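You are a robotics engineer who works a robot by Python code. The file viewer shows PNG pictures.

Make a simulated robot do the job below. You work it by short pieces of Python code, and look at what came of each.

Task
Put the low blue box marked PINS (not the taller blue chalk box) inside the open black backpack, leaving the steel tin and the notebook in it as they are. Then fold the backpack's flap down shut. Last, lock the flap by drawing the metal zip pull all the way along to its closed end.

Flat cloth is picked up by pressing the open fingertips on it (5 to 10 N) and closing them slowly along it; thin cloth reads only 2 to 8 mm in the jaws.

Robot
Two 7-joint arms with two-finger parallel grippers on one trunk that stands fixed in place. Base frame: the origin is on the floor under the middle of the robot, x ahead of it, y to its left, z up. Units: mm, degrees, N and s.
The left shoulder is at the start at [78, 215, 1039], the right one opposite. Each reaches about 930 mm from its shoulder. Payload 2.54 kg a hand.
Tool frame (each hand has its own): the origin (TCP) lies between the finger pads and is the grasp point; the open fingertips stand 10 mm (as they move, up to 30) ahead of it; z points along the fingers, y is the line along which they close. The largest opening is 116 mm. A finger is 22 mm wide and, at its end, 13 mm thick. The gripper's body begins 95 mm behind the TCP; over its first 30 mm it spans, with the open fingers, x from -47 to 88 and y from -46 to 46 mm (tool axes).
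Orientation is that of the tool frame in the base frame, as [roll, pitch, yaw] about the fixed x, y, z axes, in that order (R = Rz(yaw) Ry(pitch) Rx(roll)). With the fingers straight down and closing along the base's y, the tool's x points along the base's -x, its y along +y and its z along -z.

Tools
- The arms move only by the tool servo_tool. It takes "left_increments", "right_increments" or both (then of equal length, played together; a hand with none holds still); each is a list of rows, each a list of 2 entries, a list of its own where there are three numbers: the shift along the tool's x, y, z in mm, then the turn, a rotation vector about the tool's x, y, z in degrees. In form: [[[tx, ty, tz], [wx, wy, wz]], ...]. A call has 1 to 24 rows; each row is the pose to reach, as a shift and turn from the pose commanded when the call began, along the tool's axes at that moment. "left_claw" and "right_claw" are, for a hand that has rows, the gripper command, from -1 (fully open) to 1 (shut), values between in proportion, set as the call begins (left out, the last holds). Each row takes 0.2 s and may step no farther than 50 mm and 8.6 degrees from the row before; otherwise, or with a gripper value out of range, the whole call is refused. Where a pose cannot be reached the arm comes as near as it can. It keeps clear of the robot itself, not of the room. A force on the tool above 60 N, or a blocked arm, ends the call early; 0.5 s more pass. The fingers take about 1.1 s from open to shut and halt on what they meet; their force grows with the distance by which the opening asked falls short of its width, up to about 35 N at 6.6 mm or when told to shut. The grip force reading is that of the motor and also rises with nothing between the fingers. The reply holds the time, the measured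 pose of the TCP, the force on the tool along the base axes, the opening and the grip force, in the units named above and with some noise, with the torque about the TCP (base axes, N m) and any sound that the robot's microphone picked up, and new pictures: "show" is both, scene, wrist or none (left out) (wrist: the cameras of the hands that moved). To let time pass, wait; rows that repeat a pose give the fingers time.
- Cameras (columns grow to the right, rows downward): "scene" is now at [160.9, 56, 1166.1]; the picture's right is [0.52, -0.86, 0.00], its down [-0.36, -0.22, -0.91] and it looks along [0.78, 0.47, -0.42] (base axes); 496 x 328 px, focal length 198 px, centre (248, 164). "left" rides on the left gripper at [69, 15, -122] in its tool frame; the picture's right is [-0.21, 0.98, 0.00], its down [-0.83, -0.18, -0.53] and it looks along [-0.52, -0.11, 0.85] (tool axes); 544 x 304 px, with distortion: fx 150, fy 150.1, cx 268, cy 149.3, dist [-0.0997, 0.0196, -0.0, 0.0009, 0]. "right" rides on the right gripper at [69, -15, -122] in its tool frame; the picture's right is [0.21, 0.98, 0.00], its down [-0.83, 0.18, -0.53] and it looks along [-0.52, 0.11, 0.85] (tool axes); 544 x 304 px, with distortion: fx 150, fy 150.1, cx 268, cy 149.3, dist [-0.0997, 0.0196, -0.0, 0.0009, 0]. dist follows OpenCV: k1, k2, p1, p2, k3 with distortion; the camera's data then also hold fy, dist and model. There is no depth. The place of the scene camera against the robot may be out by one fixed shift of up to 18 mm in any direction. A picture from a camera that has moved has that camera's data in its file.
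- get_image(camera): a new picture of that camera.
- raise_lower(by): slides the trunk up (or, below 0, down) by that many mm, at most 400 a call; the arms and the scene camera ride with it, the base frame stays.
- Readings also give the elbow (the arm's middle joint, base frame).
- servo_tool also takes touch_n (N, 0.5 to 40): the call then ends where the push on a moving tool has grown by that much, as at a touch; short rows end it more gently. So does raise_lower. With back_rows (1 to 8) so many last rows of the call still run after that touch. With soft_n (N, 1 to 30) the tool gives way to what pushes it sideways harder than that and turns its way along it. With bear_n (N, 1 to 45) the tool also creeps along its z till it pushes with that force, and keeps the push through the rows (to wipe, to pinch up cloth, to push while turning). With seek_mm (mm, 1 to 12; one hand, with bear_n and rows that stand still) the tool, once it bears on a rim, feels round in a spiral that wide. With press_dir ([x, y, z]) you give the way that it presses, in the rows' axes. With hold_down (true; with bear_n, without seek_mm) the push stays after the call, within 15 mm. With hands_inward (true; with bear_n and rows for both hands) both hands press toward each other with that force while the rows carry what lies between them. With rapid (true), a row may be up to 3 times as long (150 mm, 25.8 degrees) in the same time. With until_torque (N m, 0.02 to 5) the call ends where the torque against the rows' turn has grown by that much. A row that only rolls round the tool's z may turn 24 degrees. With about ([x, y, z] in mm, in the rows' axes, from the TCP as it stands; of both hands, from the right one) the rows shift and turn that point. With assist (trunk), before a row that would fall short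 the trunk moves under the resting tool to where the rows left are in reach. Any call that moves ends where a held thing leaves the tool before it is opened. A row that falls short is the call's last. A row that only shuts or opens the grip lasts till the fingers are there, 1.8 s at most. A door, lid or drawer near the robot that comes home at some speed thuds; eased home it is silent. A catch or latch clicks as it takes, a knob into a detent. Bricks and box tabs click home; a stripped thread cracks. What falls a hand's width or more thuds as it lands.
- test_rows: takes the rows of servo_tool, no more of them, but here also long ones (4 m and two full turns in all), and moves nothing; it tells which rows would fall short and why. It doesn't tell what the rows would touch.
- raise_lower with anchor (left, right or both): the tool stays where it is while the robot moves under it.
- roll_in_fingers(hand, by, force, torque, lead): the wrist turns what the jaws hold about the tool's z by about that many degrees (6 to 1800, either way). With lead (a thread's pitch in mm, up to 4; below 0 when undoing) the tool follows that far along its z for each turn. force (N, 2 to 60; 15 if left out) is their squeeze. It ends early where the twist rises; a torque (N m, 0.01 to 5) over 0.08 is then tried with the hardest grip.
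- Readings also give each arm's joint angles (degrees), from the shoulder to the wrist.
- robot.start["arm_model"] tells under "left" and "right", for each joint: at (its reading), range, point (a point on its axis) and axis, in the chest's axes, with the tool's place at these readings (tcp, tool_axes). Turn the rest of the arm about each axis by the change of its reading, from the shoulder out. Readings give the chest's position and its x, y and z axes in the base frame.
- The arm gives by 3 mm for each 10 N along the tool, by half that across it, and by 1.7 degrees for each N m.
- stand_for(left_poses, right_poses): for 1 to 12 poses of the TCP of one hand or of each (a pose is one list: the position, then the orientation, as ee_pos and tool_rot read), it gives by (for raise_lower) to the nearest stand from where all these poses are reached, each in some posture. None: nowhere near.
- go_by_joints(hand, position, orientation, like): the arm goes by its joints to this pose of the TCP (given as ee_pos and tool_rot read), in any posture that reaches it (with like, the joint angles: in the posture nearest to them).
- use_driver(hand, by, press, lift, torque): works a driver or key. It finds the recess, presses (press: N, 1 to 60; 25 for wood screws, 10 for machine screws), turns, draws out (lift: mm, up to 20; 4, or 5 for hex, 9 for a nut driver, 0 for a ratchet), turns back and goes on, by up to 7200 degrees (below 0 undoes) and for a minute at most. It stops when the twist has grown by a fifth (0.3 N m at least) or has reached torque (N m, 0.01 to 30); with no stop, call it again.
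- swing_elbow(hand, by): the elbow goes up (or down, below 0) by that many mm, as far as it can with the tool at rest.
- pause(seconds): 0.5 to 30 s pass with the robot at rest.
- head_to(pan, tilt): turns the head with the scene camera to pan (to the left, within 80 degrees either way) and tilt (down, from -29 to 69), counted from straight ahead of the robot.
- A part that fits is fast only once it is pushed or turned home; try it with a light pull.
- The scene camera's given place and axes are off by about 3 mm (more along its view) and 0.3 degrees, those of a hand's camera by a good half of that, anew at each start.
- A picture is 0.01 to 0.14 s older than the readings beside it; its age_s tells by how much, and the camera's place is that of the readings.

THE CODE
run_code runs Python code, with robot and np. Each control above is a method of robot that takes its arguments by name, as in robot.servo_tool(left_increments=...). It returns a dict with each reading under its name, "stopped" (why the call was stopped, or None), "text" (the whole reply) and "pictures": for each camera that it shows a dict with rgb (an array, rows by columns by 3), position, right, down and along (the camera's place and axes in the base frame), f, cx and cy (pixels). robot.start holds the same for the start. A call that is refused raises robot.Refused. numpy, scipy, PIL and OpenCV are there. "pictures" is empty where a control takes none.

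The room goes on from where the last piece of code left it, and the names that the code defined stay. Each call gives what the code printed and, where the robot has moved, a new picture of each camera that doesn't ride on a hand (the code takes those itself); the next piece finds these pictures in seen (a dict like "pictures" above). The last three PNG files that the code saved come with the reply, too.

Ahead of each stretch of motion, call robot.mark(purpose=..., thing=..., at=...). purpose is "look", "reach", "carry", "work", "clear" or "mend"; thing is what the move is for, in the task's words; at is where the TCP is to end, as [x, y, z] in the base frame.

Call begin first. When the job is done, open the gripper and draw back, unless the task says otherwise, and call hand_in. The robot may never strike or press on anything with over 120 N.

Request:
begin()

```text
The code runs in /workdir/runs/start0.
t: 0.0
left_ee_pos: [374.3, 410.8, 1248.9]
left_tool_rot: [180.0, 0.0, 180.0]
left_force: [-0.1, 0.1, -0.5]
left_ft_torque: [-0.01, 0.01, 0.0]
left_grip_width: 115.9
left_grip_force: 0.0
left_joint angles: [4.8, 143.7, 15.0, 75.7, 142.8, -115.2, 3.6]
left_elbow: [72.2, 417.5, 1326.5]
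right_ee_pos: [329.4, 53.5, 1249.0]
right_tool_rot: [-180.0, 0.1, -179.9]
right_force: [0.1, 0.2, -0.2]
right_ft_torque: [-0.03, -0.03, 0.02]
right_grip_width: 116.2
right_grip_force: 0.0
right_joint angles: [144.5, 7.9, -80.8, 73.4, -37.9, 115.2, -97.4]
right_elbow: [278.7, -246.2, 1324.2]
trunk travel left (down, up): [-276.0, 13.0]
chest position: [48.0, -0.0, 1039.1]
chest axes: [[1.0, 0.0002, 0.0], [-0.0002, 1.0, 0.0], [0.0, 0.0, 1.0]]
head pan, tilt: [31.0, 24.9]
at 0 s; pictures: scene
```

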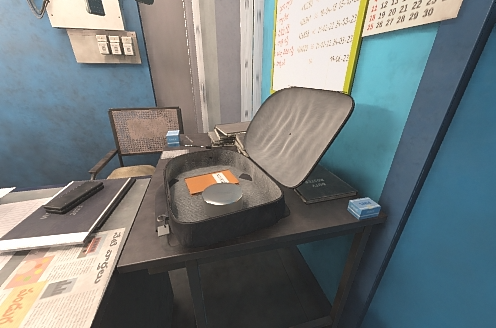

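```python
from PIL import Image
import cv2
print(robot.start.keys())
print(robot.start['arm_model'])
def save(p,name,s=3,crop=None):
    im=Image.fromarray(p['rgb'])
    if crop: im=im.crop(crop)
    im=im.resize((im.width*s,im.height*s),Image.BICUBIC); im.save(name)
P={}
for c in ['scene','left','right']:
    r=robot.get_image(camera=c); p=r['pictures'][c]; P[c+'0']=p
    print({k:v for k,v in p.items() if k!='rgb'})
    save(p,c+'0.png')
```

```text
dict_keys(['stopped', 'text', 't', 'left_ee_pos', 'left_tool_rot', 'left_force', 'left_ft_torque', 'left_grip_width', 'left_grip_force', 'left_joint angles', 'left_elbow', 'right_ee_pos', 'right_tool_rot', 'right_force', 'right_ft_torque', 'right_grip_width', 'right_grip_force', 'right_joint angles', 'right_elbow', 'trunk travel left (down, up)', 'chest position', 'chest axes', 'head pan, tilt', 'pictures', 'arm_model'])
{'left': {'at': [4.81, 143.74, 15.02, 75.69, 142.8, -115.17, 3.57], 'range': [[-66.0, 170.0], [-23.0, 147.0], [-147.0, 147.0], [2.0, 144.0], [-164.0, 164.0], [-115.0, 115.0], [-172.0, 172.0]], 'point': [[30.0, 150.6, 0.0], [30.0, 215.0, 0.0], [22.9, 277.1, 84.4], [25.3, 417.8, 285.9], [117.6, 424.2, 346.6], [326.5, 411.2, 444.9], [326.4, 411.2, 389.9]], 'axis': [[0.0, -1.0, 0.0], [0.9965, 0.0, 0.0839], [0.0676, -0.5915, -0.8035], [0.3062, 0.7787, -0.5475], [-0.9034, 0.0563, -0.4252], [-0.0623, -0.9981, 0.0003], [0.0001, 0.0003, 1.0]], 'slides': [False, False, False, False, False, False, False], 'tcp': [326.4, 411.1, 209.9], 'tool_axes': [[-1.0, 0.0001, 0.0001], [0.0001, 1.0, -0.0003], [-0.0001, -0.0003, -1.0]]}, 'right': {'at': [144.48, 7.93, -80.83, 73.4, -37.88, 115.16, -97.37], 'range': [[-66.0, 170.0], [-23.0, 147.0], [-147.0, 147.0], [2.0, 144.0], [-164.0, 164.0], [-115.0, 115.0], [-172.0, 172.0]], 'point':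 [[30.0, -150.6, 0.0], [30.0, -215.0, 0.0], [90.4, -229.5, 84.6], [230.4, -243.7, 286.2], [254.3, -154.3, 346.8], [281.1, 53.3, 445.1], [281.1, 53.3, 390.1]], 'axis': [[0.0, -1.0, 0.0], [0.8139, 0.0, -0.581], [0.5754, -0.1379, 0.8062], [-0.8163, -0.1579, 0.5556], [0.1158, 0.8977, 0.4252], [-0.9918, 0.1279, -0.0001], [0.0001, 0.0, -1.0]], 'slides': [False, False, False, False, False, False, False], 'tcp': [281.1, 53.3, 210.1], 'tool_axes': [[-1.0, -0.0003, -0.0001], [-0.0003, 1.0, 0.0], [0.0001, 0.0, -1.0]]}}
{'position': array([ 160.9,   56. , 1166.1]), 'right': array([ 0.5159, -0.8567,  0.    ]), 'down': array([-0.3611, -0.2175, -0.9068]), 'along': array([ 0.7768,  0.4678, -0.4215]), 'f': 197.6, 'cx': 248.0, 'cy': 164.0, 'age_s': 0.083}
{'position': array([ 306.,  426., 1371.]), 'right': array([ 2.145e-01,  9.767e-01, -7.000e-04]), 'down': array([ 0.8258, -0.181 ,  0.534 ]), 'along': array([ 0.5215, -0.1152, -0.8455]), 'f': 150.0, 'cx': 268.0, 'cy': 149.3, 'fy': 150.1, 'dist': array([-0.0997,  0.0196, -0.    ,  0.0009,  0.    ]), 'model': 'radial', 'age_s': 0.096}
{'position': array([ 258.3,   37.2, 1370.1]), 'right': array([-2.155e-01,  9.765e-01, -5.000e-04]), 'down': array([0.8253, 0.1824, 0.5344]), 'along': array([ 0.5219,  0.1147, -0.8452]), 'f': 150.0, 'cx': 268.0, 'cy': 149.3, 'fy': 150.1, 'dist': array([-0.0997,  0.0196, -0.    ,  0.0009,  0.    ]), 'model': 'radial', 'age_s': 0.083}
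at 0 s; pictures: scene0.png, left0.png, right0.png
```

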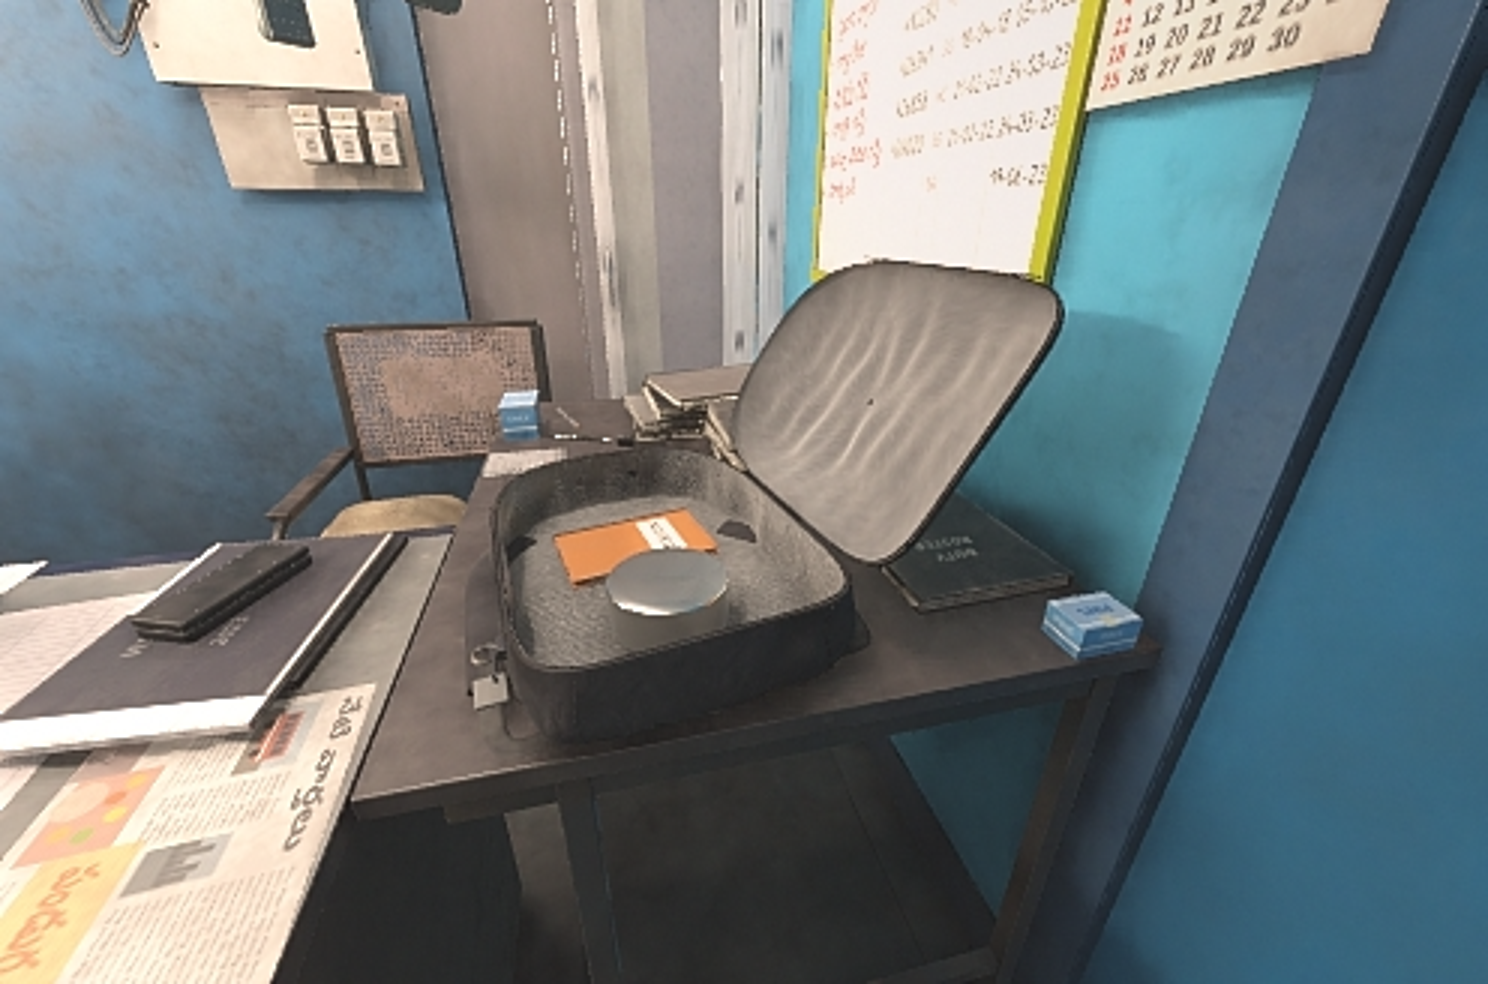

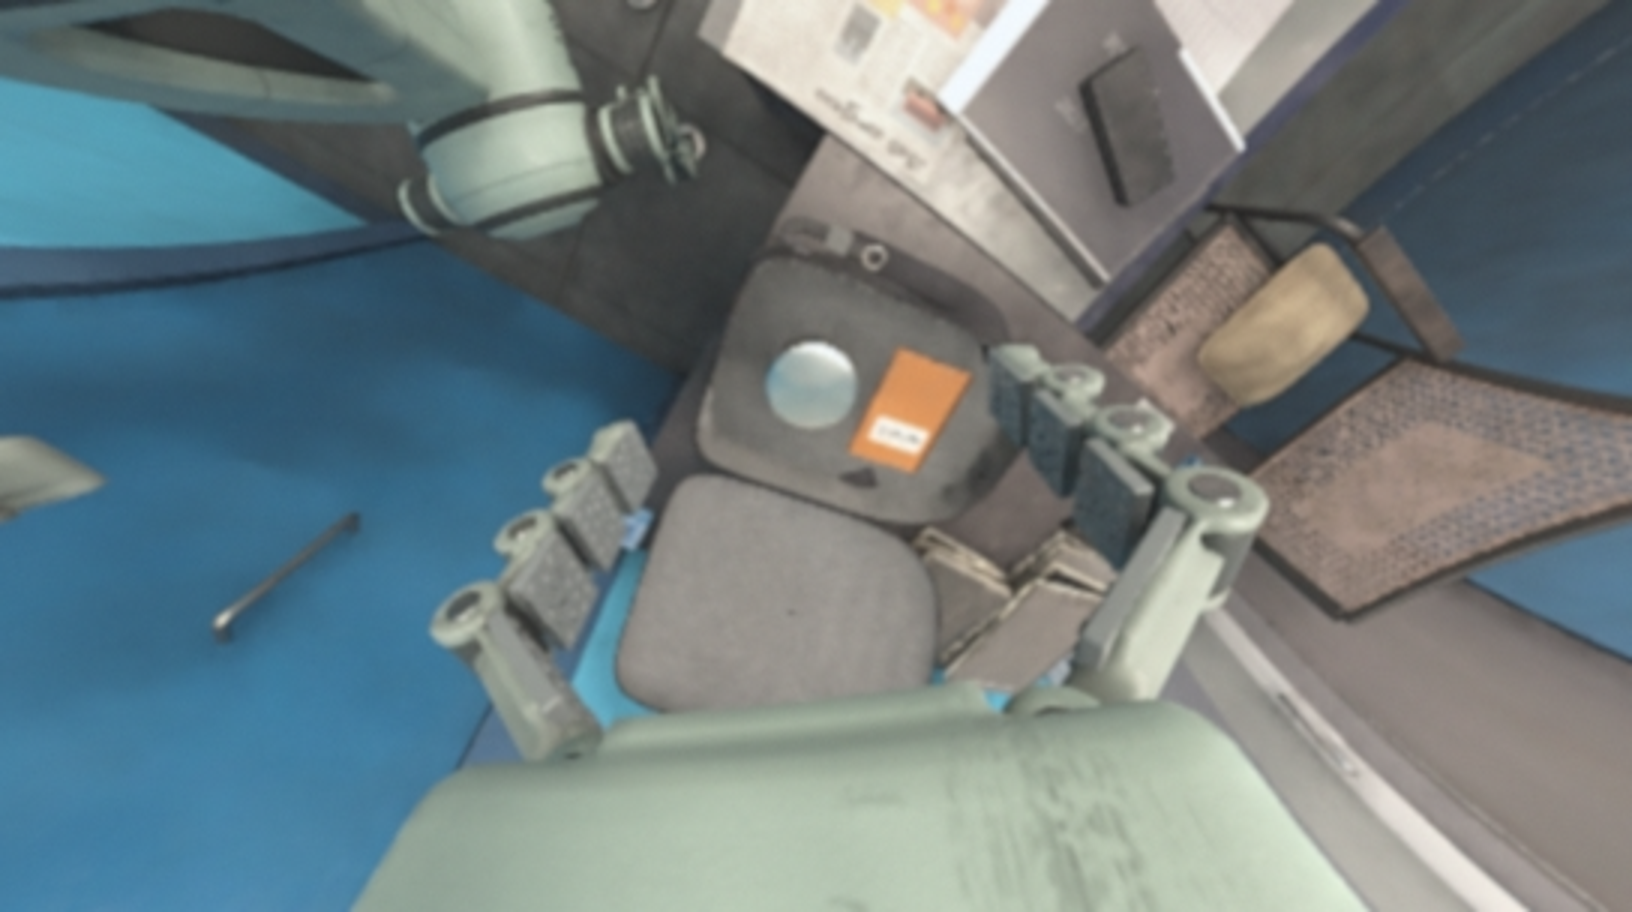

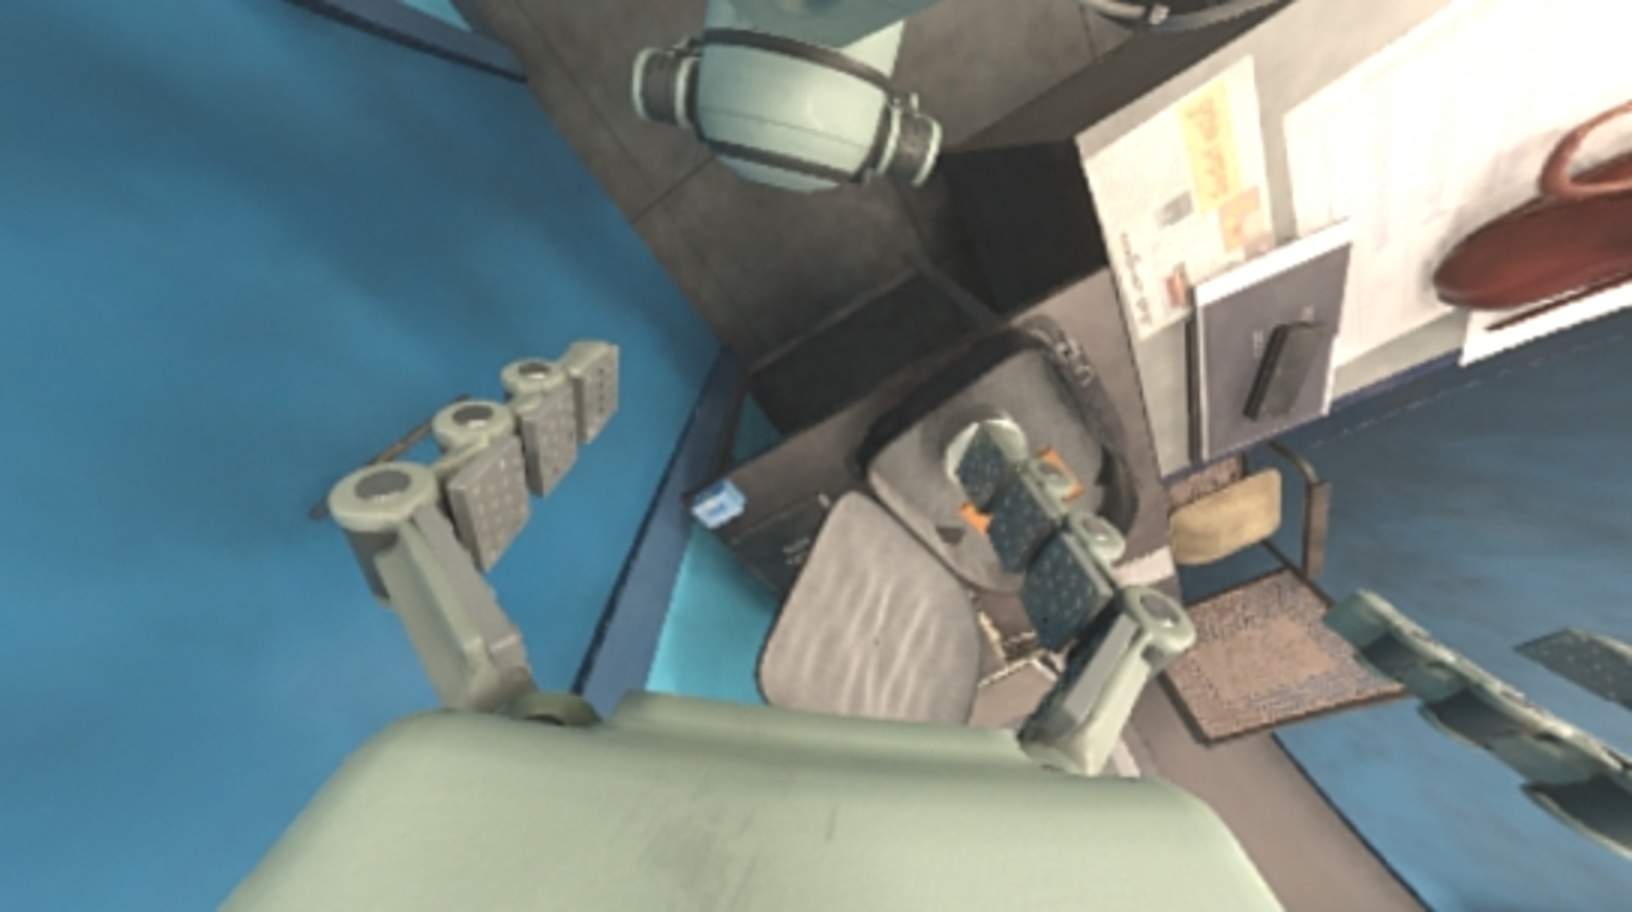

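```python
from scipy.spatial.transform import Rotation as Rot
np.set_printoptions(precision=1,suppress=True)
def ray(p,u,v):
    if 'dist' in p:
        K=np.array([[p['f'],0,p['cx']],[0,p.get('fy',p['f']),p['cy']],[0,0,1]])
        x,y=cv2.undistortPointsIter(np.array([[[u,v]]],float),K,np.array(p['dist'],float),None,None,(3,100,1e-9))[0,0]
    else:
        x=(u-p['cx'])/p['f'];y=(v-p['cy'])/p['f']
    d=p['along']+x*p['right']+y*p['down']
    return np.array(p['position'],float),d/np.linalg.norm(d)
def proj(p,X):
    X=np.atleast_2d(np.array(X,float))-p['position']
    c=np.stack([X@p['right'],X@p['down'],X@p['along']],1)
    K=np.array([[p['f'],0,p['cx']],[0,p.get('fy',p['f']),p['cy']],[0,0,1]])
    uv,_=cv2.projectPoints(c,np.zeros(3),np.zeros(3),K,np.array(p.get('dist',np.zeros(5)),float))
    return uv[:,0]
def tri(*obs):
    A=np.zeros((3,3));b=np.zeros(3);L=[]
    for p,u,v in obs:
        o,d=ray(p,u,v);M=np.eye(3)-np.outer(d,d);A+=M;b+=M@o;L.append((o,M))
    X=np.linalg.solve(A,b)
    return X,[round(float(np.linalg.norm(M@(X-o))),1) for o,M in L]
def onz(p,u,v,z):
    o,d=ray(p,u,v);return o+d*(z-o[2])/d[2]
from PIL import ImageDraw
def zoom(p,name,box,s=8,g=10,gamma=1.0,pts=None):
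    a=(255*(p['rgb']/255.)**gamma).astype(np.uint8)
    im=Image.fromarray(a).crop(box); im=im.resize((im.width*s,im.height*s),Image.LANCZOS)
    d=ImageDraw.Draw(im)
    for u in range((box[0]//g+1)*g,box[2],g):
        x=(u-box[0]+.5)*s; d.line([x,0,x,8],fill='yellow'); d.text((x+2,8),str(u),fill='yellow')
        for v in range((box[1]//g+1)*g,box[3],g):
            y=(v-box[1]+.5)*s; d.ellipse([x-1,y-1,x+1,y+1],fill='yellow')
    for v in range((box[1]//g+1)*g,box[3],g):
        y=(v-box[1]+.5)*s; d.line([0,y,8,y],fill='yellow'); d.text((10,y-4),str(v),fill='yellow')
    if pts is not None:
        for u,v in proj(p,pts):
            x=(u-box[0]+.5)*s;y=(v-box[1]+.5)*s; d.ellipse([x-3,y-3,x+3,y+3],outline='red')
    im.save(name)
zoom(P['scene0'],'a.png',(145,135,305,260),9,gamma=0.7)
zoom(P['left0'],'b.png',(220,55,350,185),9,gamma=0.8)
zoom(P['right0'],'c.png',(220,90,400,240),8,gamma=0.8)
```

```text
at 0 s; pictures: a.png, b.png, c.png
```

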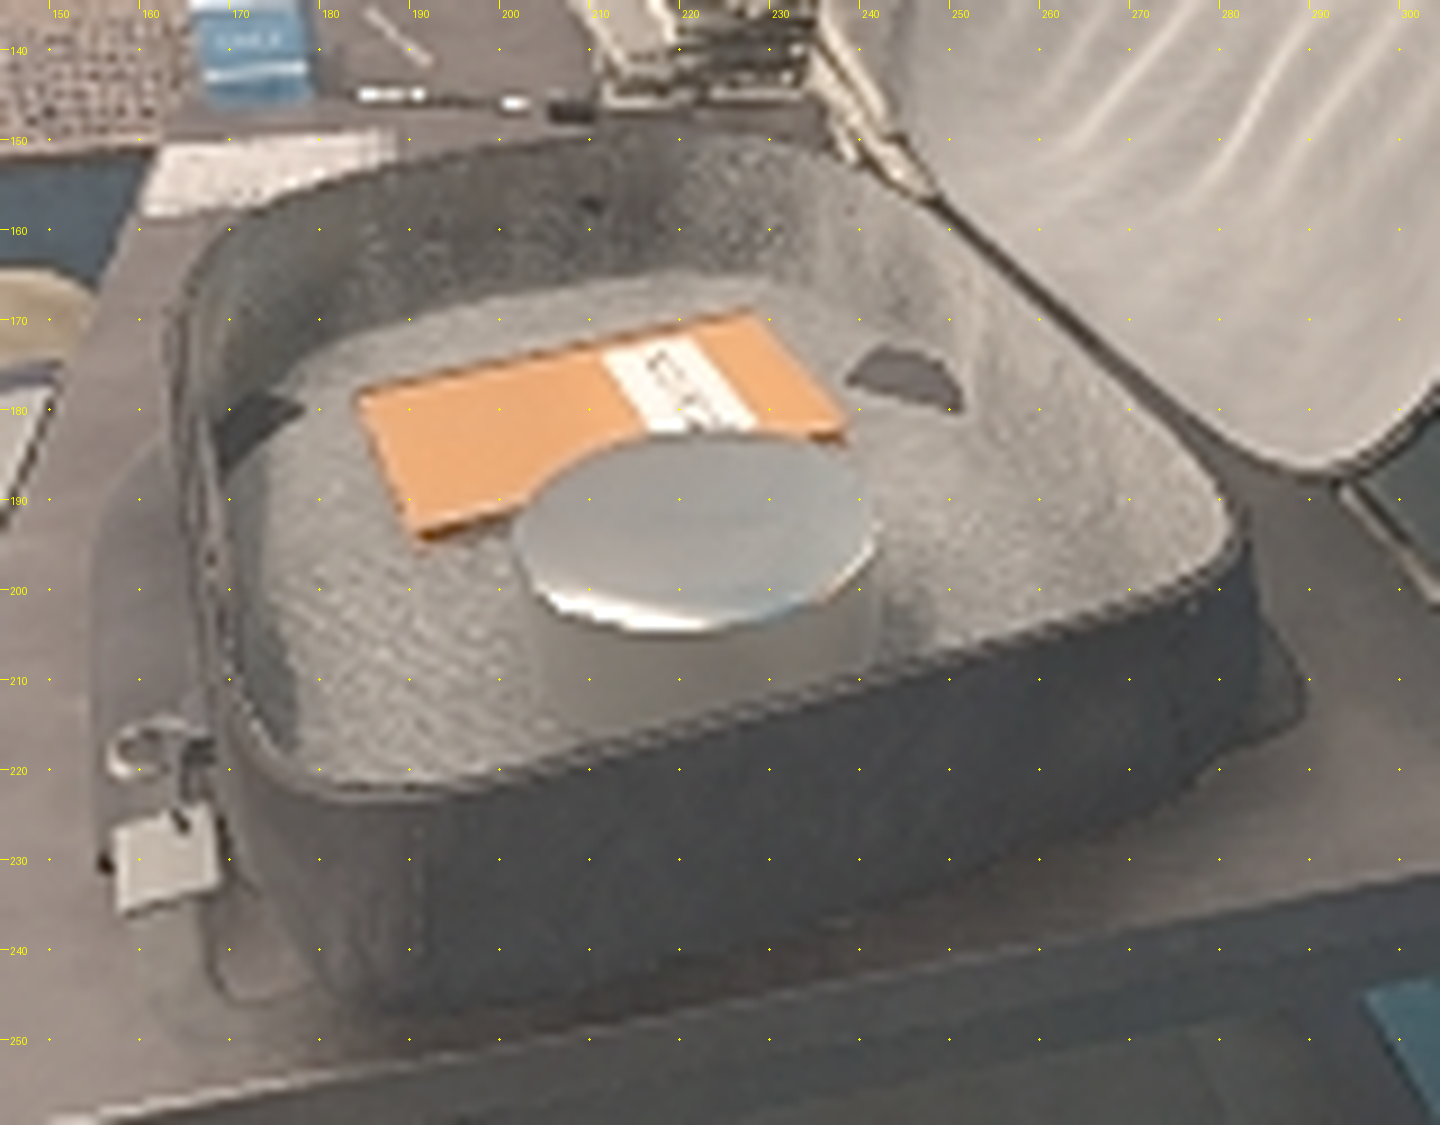

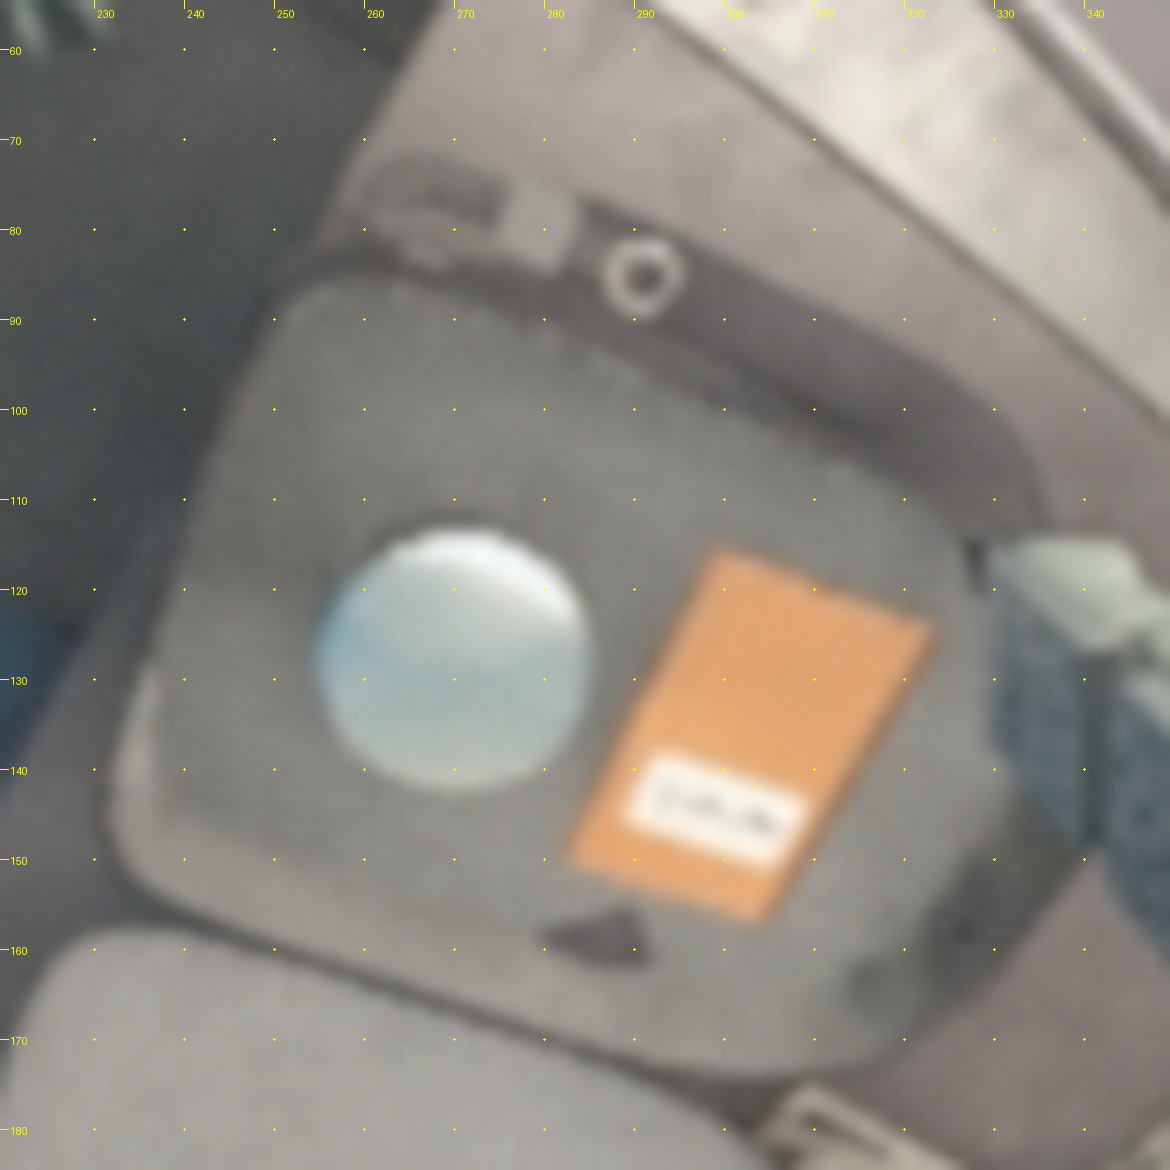

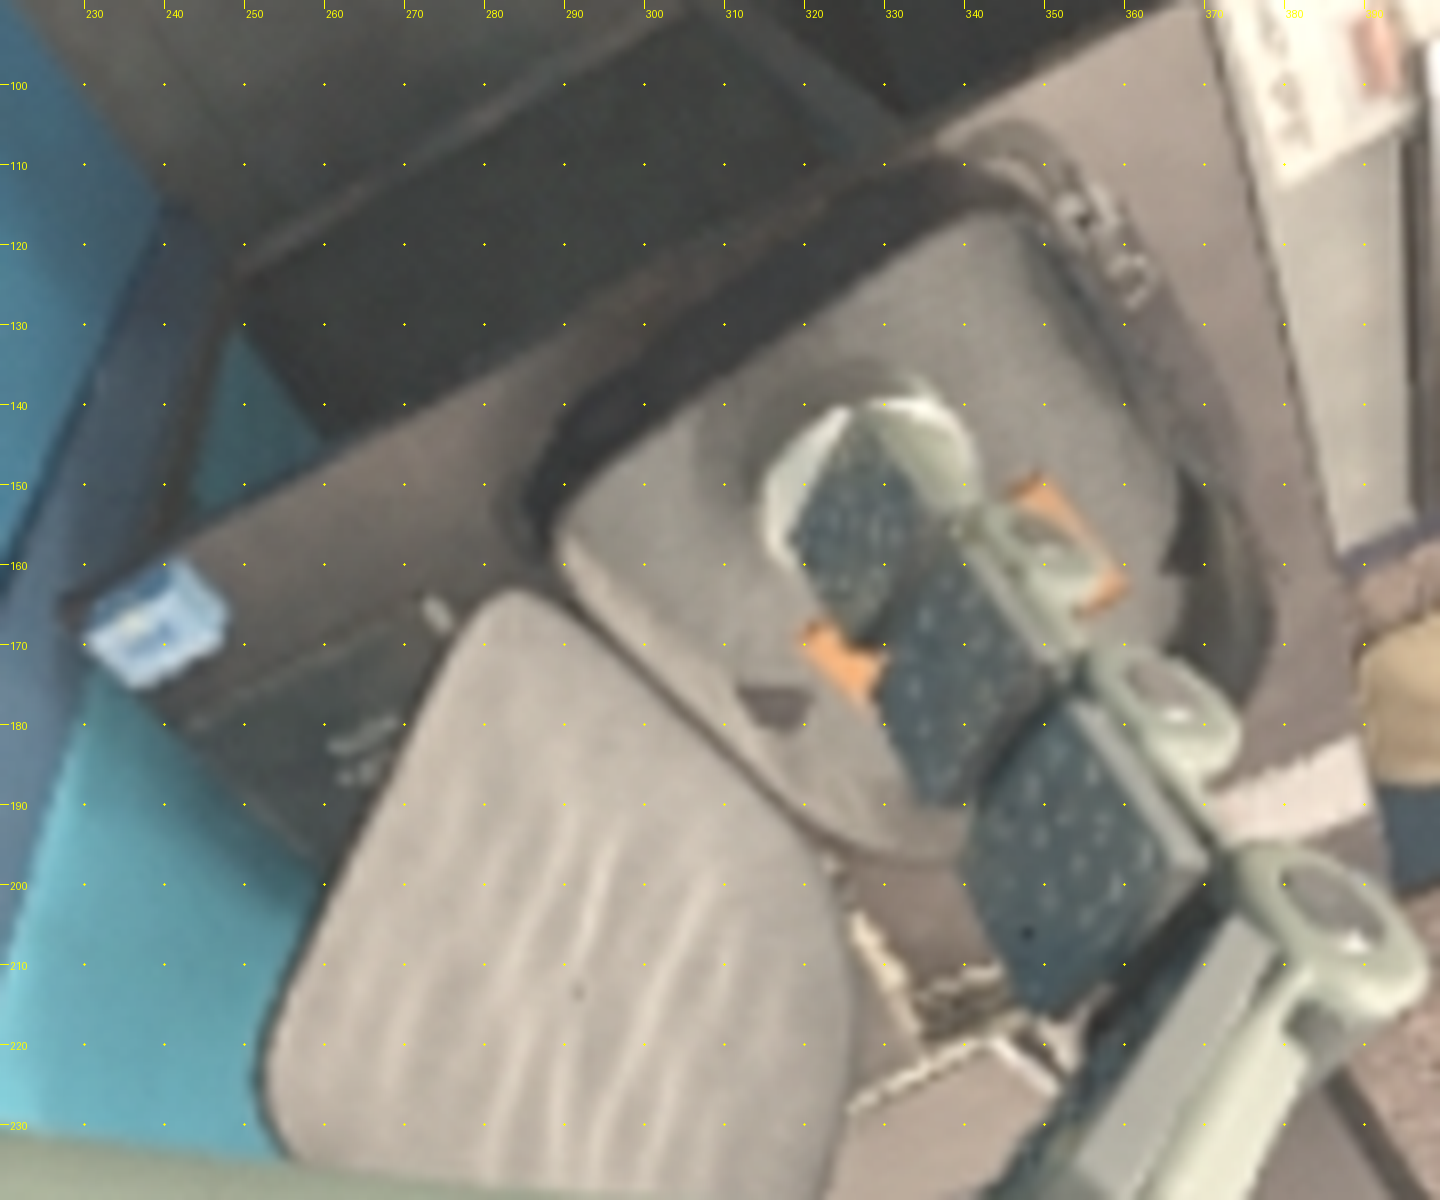

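```python
def grab(c,n=6):
    ps=[robot.get_image(camera=c)['pictures'][c] for i in range(n)]
    p=dict(ps[-1]); p['rgb']=np.mean([q['rgb'].astype(float) for q in ps],0).round().astype(np.uint8)
    for k in ['position','right','down','along']: p[k]=np.mean([q[k] for q in ps],0)
    return p
S=P['scene0']=grab('scene');L=P['left0']=grab('left');R=P['right0']=grab('right')
print('nb1',tri((S,190.5,193.5),(L,299,114.5),(R,349.5,148.3)))
print('nb2',tri((S,183.7,178.5),(L,324,123.5),(R,361,163)))
print('nb3',tri((S,228,169),(L,304.3,157.5)))
print('nb4',tri((S,238.7,182),(L,282,150.5),(R,319.5,168.5)))
print('flapdot',tri((S,290,133.5),(L,263.5,204),(R,291.7,213.5)))
print('ring',tri((S,161.5,217.5),(L,291,85.3),(R,360.5,124.5)))
print('tab',tri((S,163,230),(L,279.5,79.5),(R,355,116)))
print('tin',tri((S,222,193),(L,270,128),(R,328,151)))
zoom(S,'a.png',(335,185,400,235),16,g=5)
zoom(S,'b.png',(145,195,195,255),16,g=5,gamma=0.7)
zoom(S,'c.png',(235,75,370,200),8,gamma=0.8)
```

```text
nb1 (array([529.8, 497.7, 796.3]), [9.2, 6.5, 11.9])
nb2 (array([591.3, 596.8, 797.5]), [6.8, 6.7, 8.8])
nb3 (array([738.8, 502.7, 804.5]), [3.0, 3.0])
nb4 (array([678.3, 404.3, 795.4]), [8.3, 4.9, 12.3])
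flapdot (array([837.5, 284.1, 955.8]), [8.0, 6.4, 7.7])
ring (array([410.3, 485.3, 792.5]), [6.4, 3.1, 8.9])
tab (array([383.6, 447.4, 785.4]), [7.2, 3.7, 9.8])
tin (array([546.2, 376.9, 832.2]), [7.4, 4.8, 9.2])
at 0 s; pictures: a.png, b.png, c.png
```

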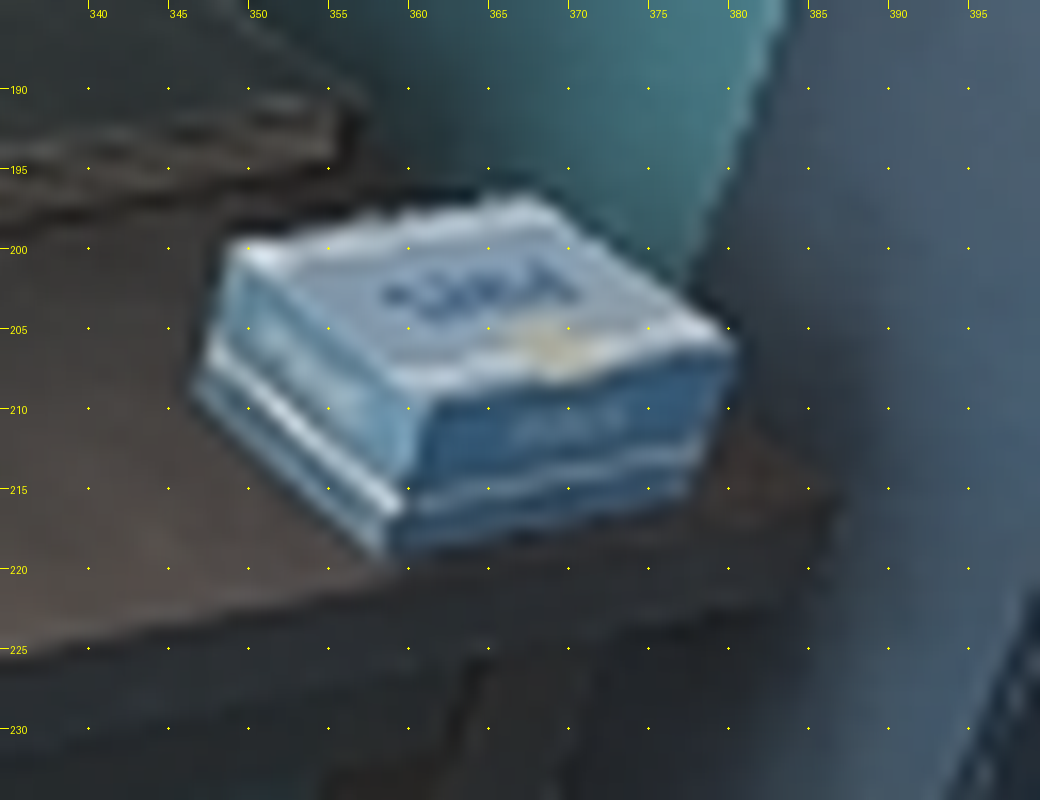

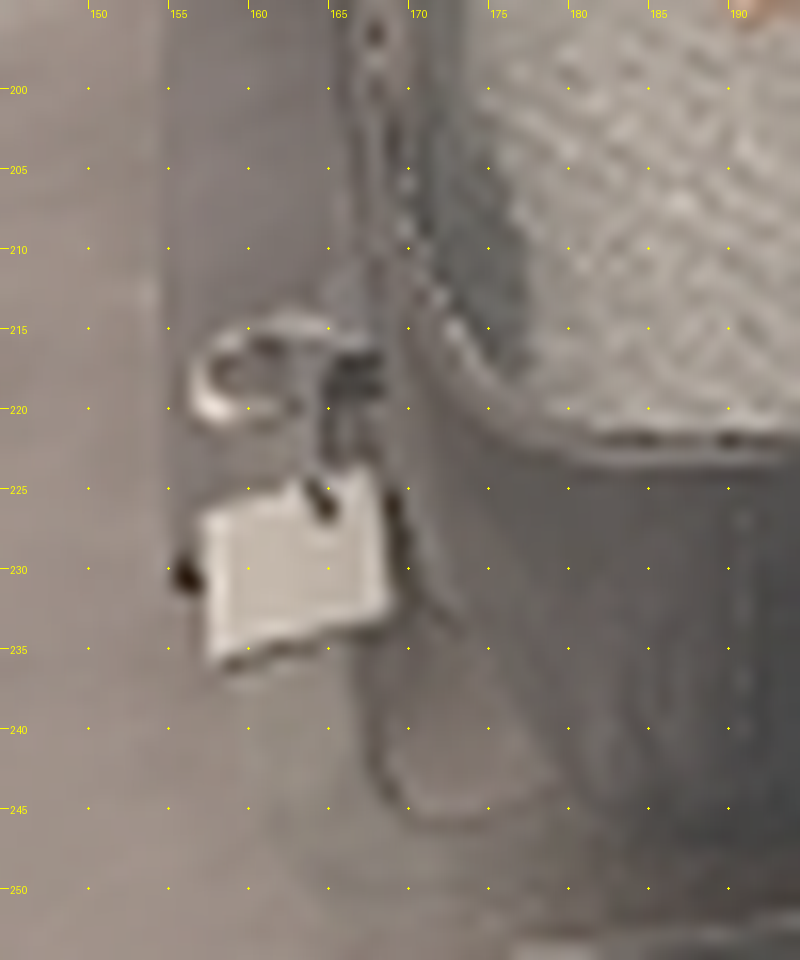

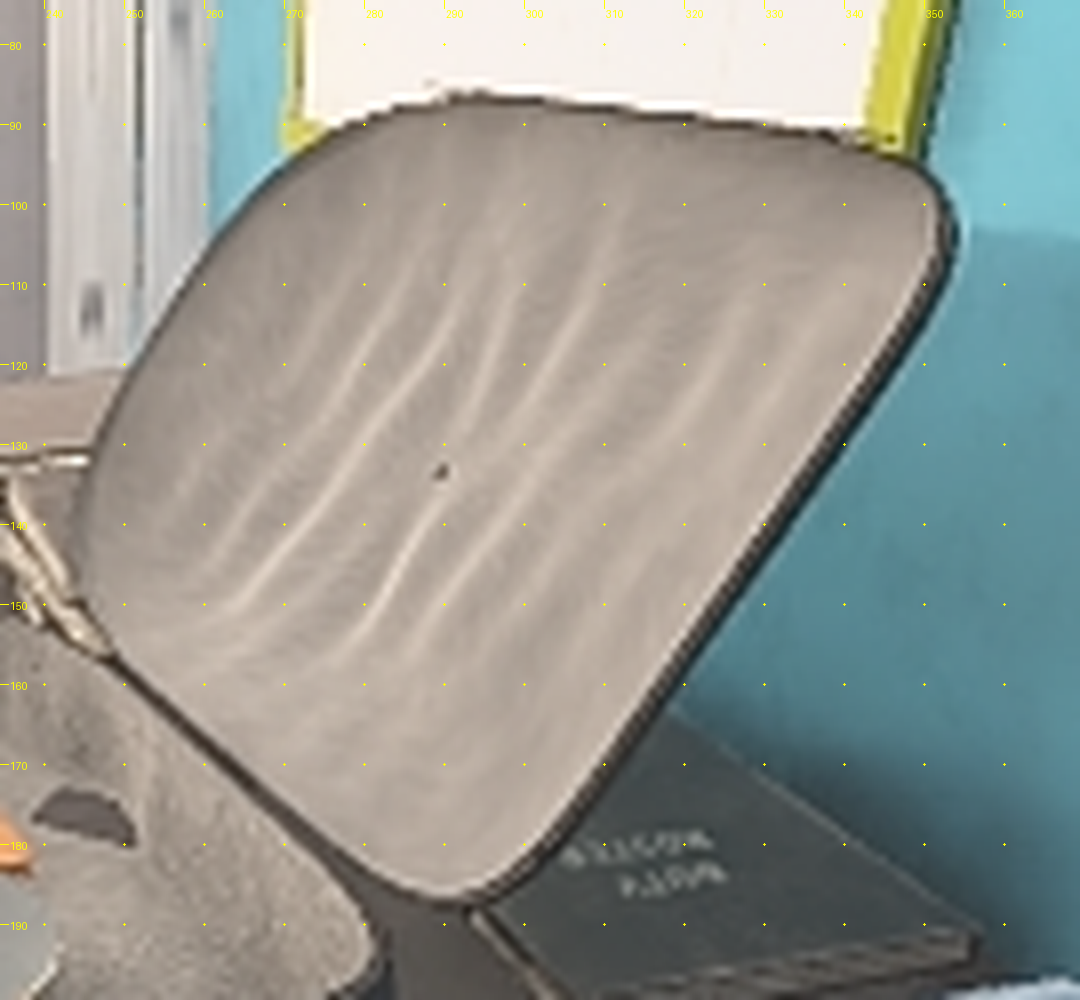

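```python
zoom(R,'a.png',(220,150,260,185),24,g=5)
zoom(L,'b.png',(195,150,330,250),9,g=10)
from scipy.optimize import least_squares
obs=[[(S,190.5,193.5),(L,299,114.5),(R,349.5,148.3)],[(S,183.7,178.5),(L,324,123.5),(R,361,163)],[(S,228,169),(L,304.3,157.5)],[(S,238.7,182),(L,282,150.5),(R,319.5,168.5)],[(S,289.7,133.3),(L,263.5,204),(R,291.7,213.5)],[(S,161.5,217.5),(L,291,85.3),(R,360.5,124.5)],[(S,163,230),(L,279.5,79.5),(R,355,116)]]
for o in obs:
    if len(o)==3: print(tri(*o[1:]),tri(o[0],o[1]),tri(o[0],o[2]))
def res(x):
    out=[]
    for i,o in enumerate(obs):
        for p,u,v in o:
            q=dict(p)
            if p is S: q['position']=p['position']+x[:3]
            out+=list(proj(q,x[3+3*i:6+3*i])[0]-[u,v])
    return np.array(out)
s=least_squares(res,np.r_[np.zeros(3),np.concatenate([tri(*o)[0] for o in obs])])
print(s.x.reshape(-1,3),s.fun)
```

```text
(array([540.1, 507.8, 763.7]), [0.7, 0.7]) (array([527.3, 500.3, 805.3]), [4.2, 4.2]) (array([506.7, 460.9, 831.6]), [5.8, 5.8])
(array([602.1, 609.1, 771.7]), [3.1, 3.1]) (array([586.7, 597. , 805. ]), [4.5, 4.5]) (array([575.8, 569.1, 819.5]), [4.9, 4.9])
(array([692.7, 408.2, 769.3]), [4.5, 4.5]) (array([677.6, 408. , 802.8]), [1.4, 1.4]) (array([643.1, 376.4, 828.8]), [5.8, 5.8])
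(array([853.7, 284.5, 939.1]), [0.9, 0.9]) (array([830.3, 287.9, 962.1]), [5.5, 5.5]) (array([808.4, 271.1, 972.7]), [5.3, 5.3])
(array([413.9, 490.8, 770.9]), [1.0, 1.0]) (array([410.1, 487.6, 799. ]), [0.3, 0.3]) (array([397.4, 457. , 820.8]), [4.4, 4.4])
(array([386. , 452.3, 761.3]), [0.7, 0.7]) (array([383.8, 450.3, 792.4]), [1.2, 1.2]) (array([370.5, 416.4, 819.9]), [4.5, 4.5])
[[ -6.  -10.5 -19.7]
 [538.4 505.3 771.2]
 [603.  609.4 770.1]
 [760.1 509.2 771. ]
 [691.9 408.7 770.6]
 [855.1 284.4 937.9]
 [414.  492.2 766.6]
 [386.2 452.4 760.6]] [-0.2  0.4 -0.3  0.5  0.5  0.3 -0.3  0.1 -0.   0.8  0.  -0.6  0.1 -0.1
  0.1 -0.2  0.3 -0.  -0.  -1.  -0.   0.9 -0.1 -0.1  0.   0.2 -0.1 -0.2
  0.2 -0.3  0.2 -0.5 -0.3 -0.1 -0.  -0.   0.  -0.2 -0.2  0.1]
at 0 s; pictures: a.png, b.png
```

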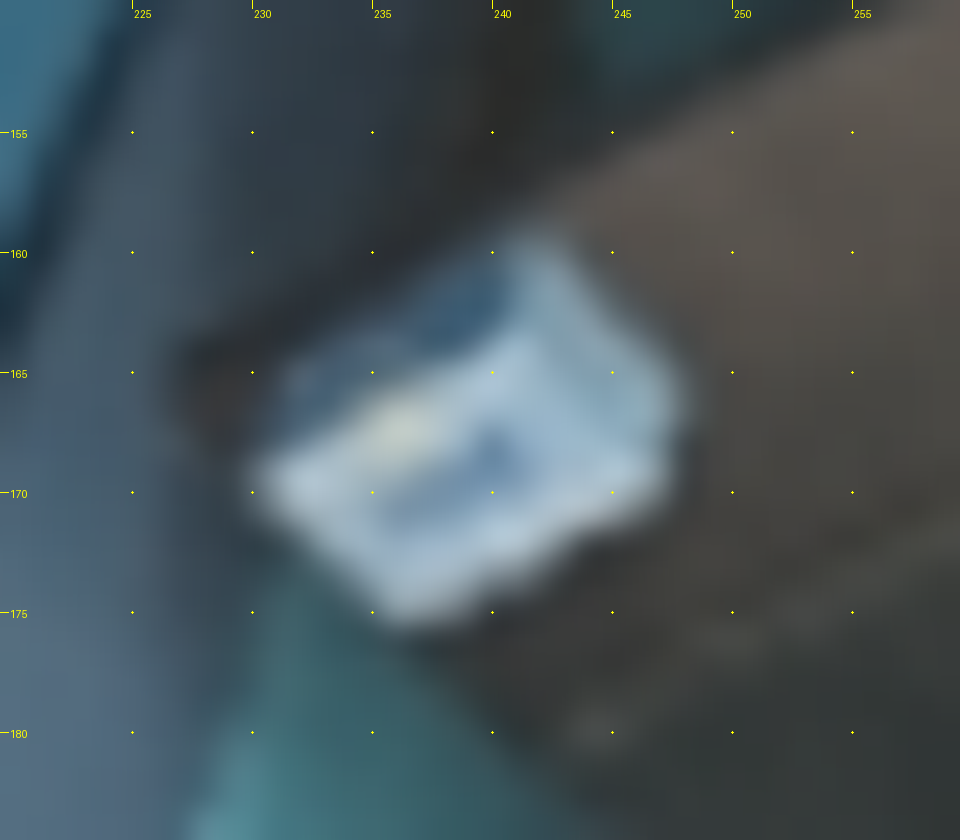

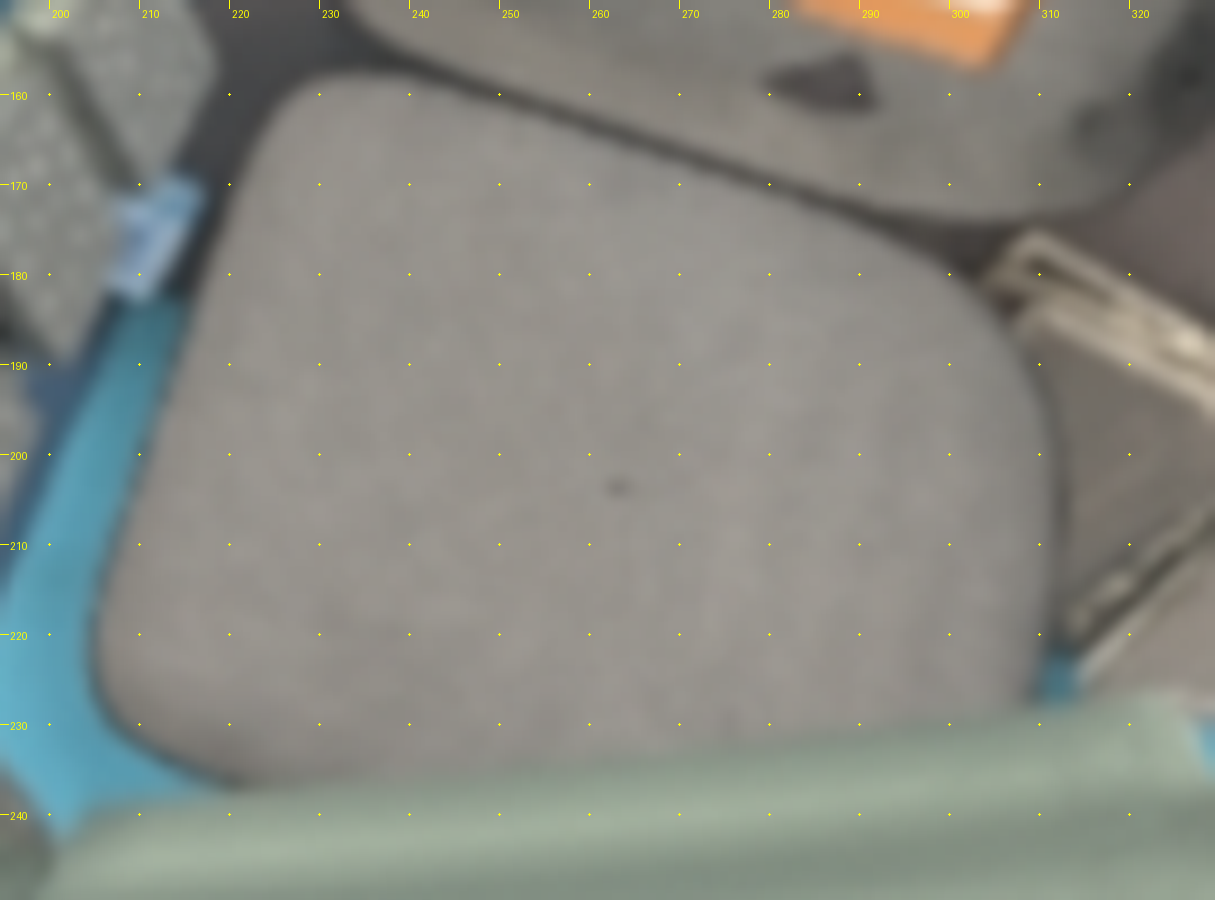

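```python
obs+=[[(S,361,209),(R,241.3,163.3)],[(S,380.5,205.5),(R,229.7,169.5)],[(S,368,196.5),(R,236.3,176),(L,211,184)],[(S,348.5,199.7),(R,247.8,170)],[(S,358.5,219.5),(R,242,158.8)],[(S,387,215.5),(R,226.5,165)],[(S,117,267.5),(R,360+0,0)]][:-1]
s=least_squares(res,np.r_[np.zeros(3),np.concatenate([tri(*o)[0] for o in obs])])
print(s.x.reshape(-1,3),s.fun)
zoom(S,'a.png',(0,160,160,328),7)
zoom(L,'b.png',(225,0,425,110),7)
zoom(R,'c.png',(350,10,470,165),7)
```

```text
[[ -6.2 -10.6 -18.5]
 [538.1 505.  772.3]
 [602.6 608.9 771.3]
 [759.4 508.9 772.3]
 [691.4 408.5 771.7]
 [854.3 284.2 938.9]
 [413.8 492.  767.7]
 [386.1 452.2 761.6]
 [729.1   4.2 783. ]
 [787.1 -47.  777.8]
 [823.3 -12.  778.7]
 [768.4  41.4 778.7]
 [731.1   2.4 743.2]
 [782.7 -69.9 752.4]] [-0.2  0.5 -0.4  0.5  0.6  0.3 -0.3  0.1 -0.1  0.8  0.1 -0.6  0.1 -0.1
  0.  -0.1  0.2  0.1 -0.1 -0.9  0.   1.  -0.1  0.  -0.   0.2 -0.1 -0.2
  0.2 -0.2  0.2 -0.5 -0.2 -0.   0.   0.  -0.  -0.2 -0.1  0.2 -0.1 -0.
 -0.3 -0.1  0.2  0.   0.3  0.1  0.2 -0.3 -0.2 -0.   0.4 -0.6 -0.2 -0.1
 -0.4 -0.1 -0.1 -0.  -0.2 -0.1  0.1  0.   0.3  0.1]
at 0 s; pictures: a.png, b.png, c.png
```

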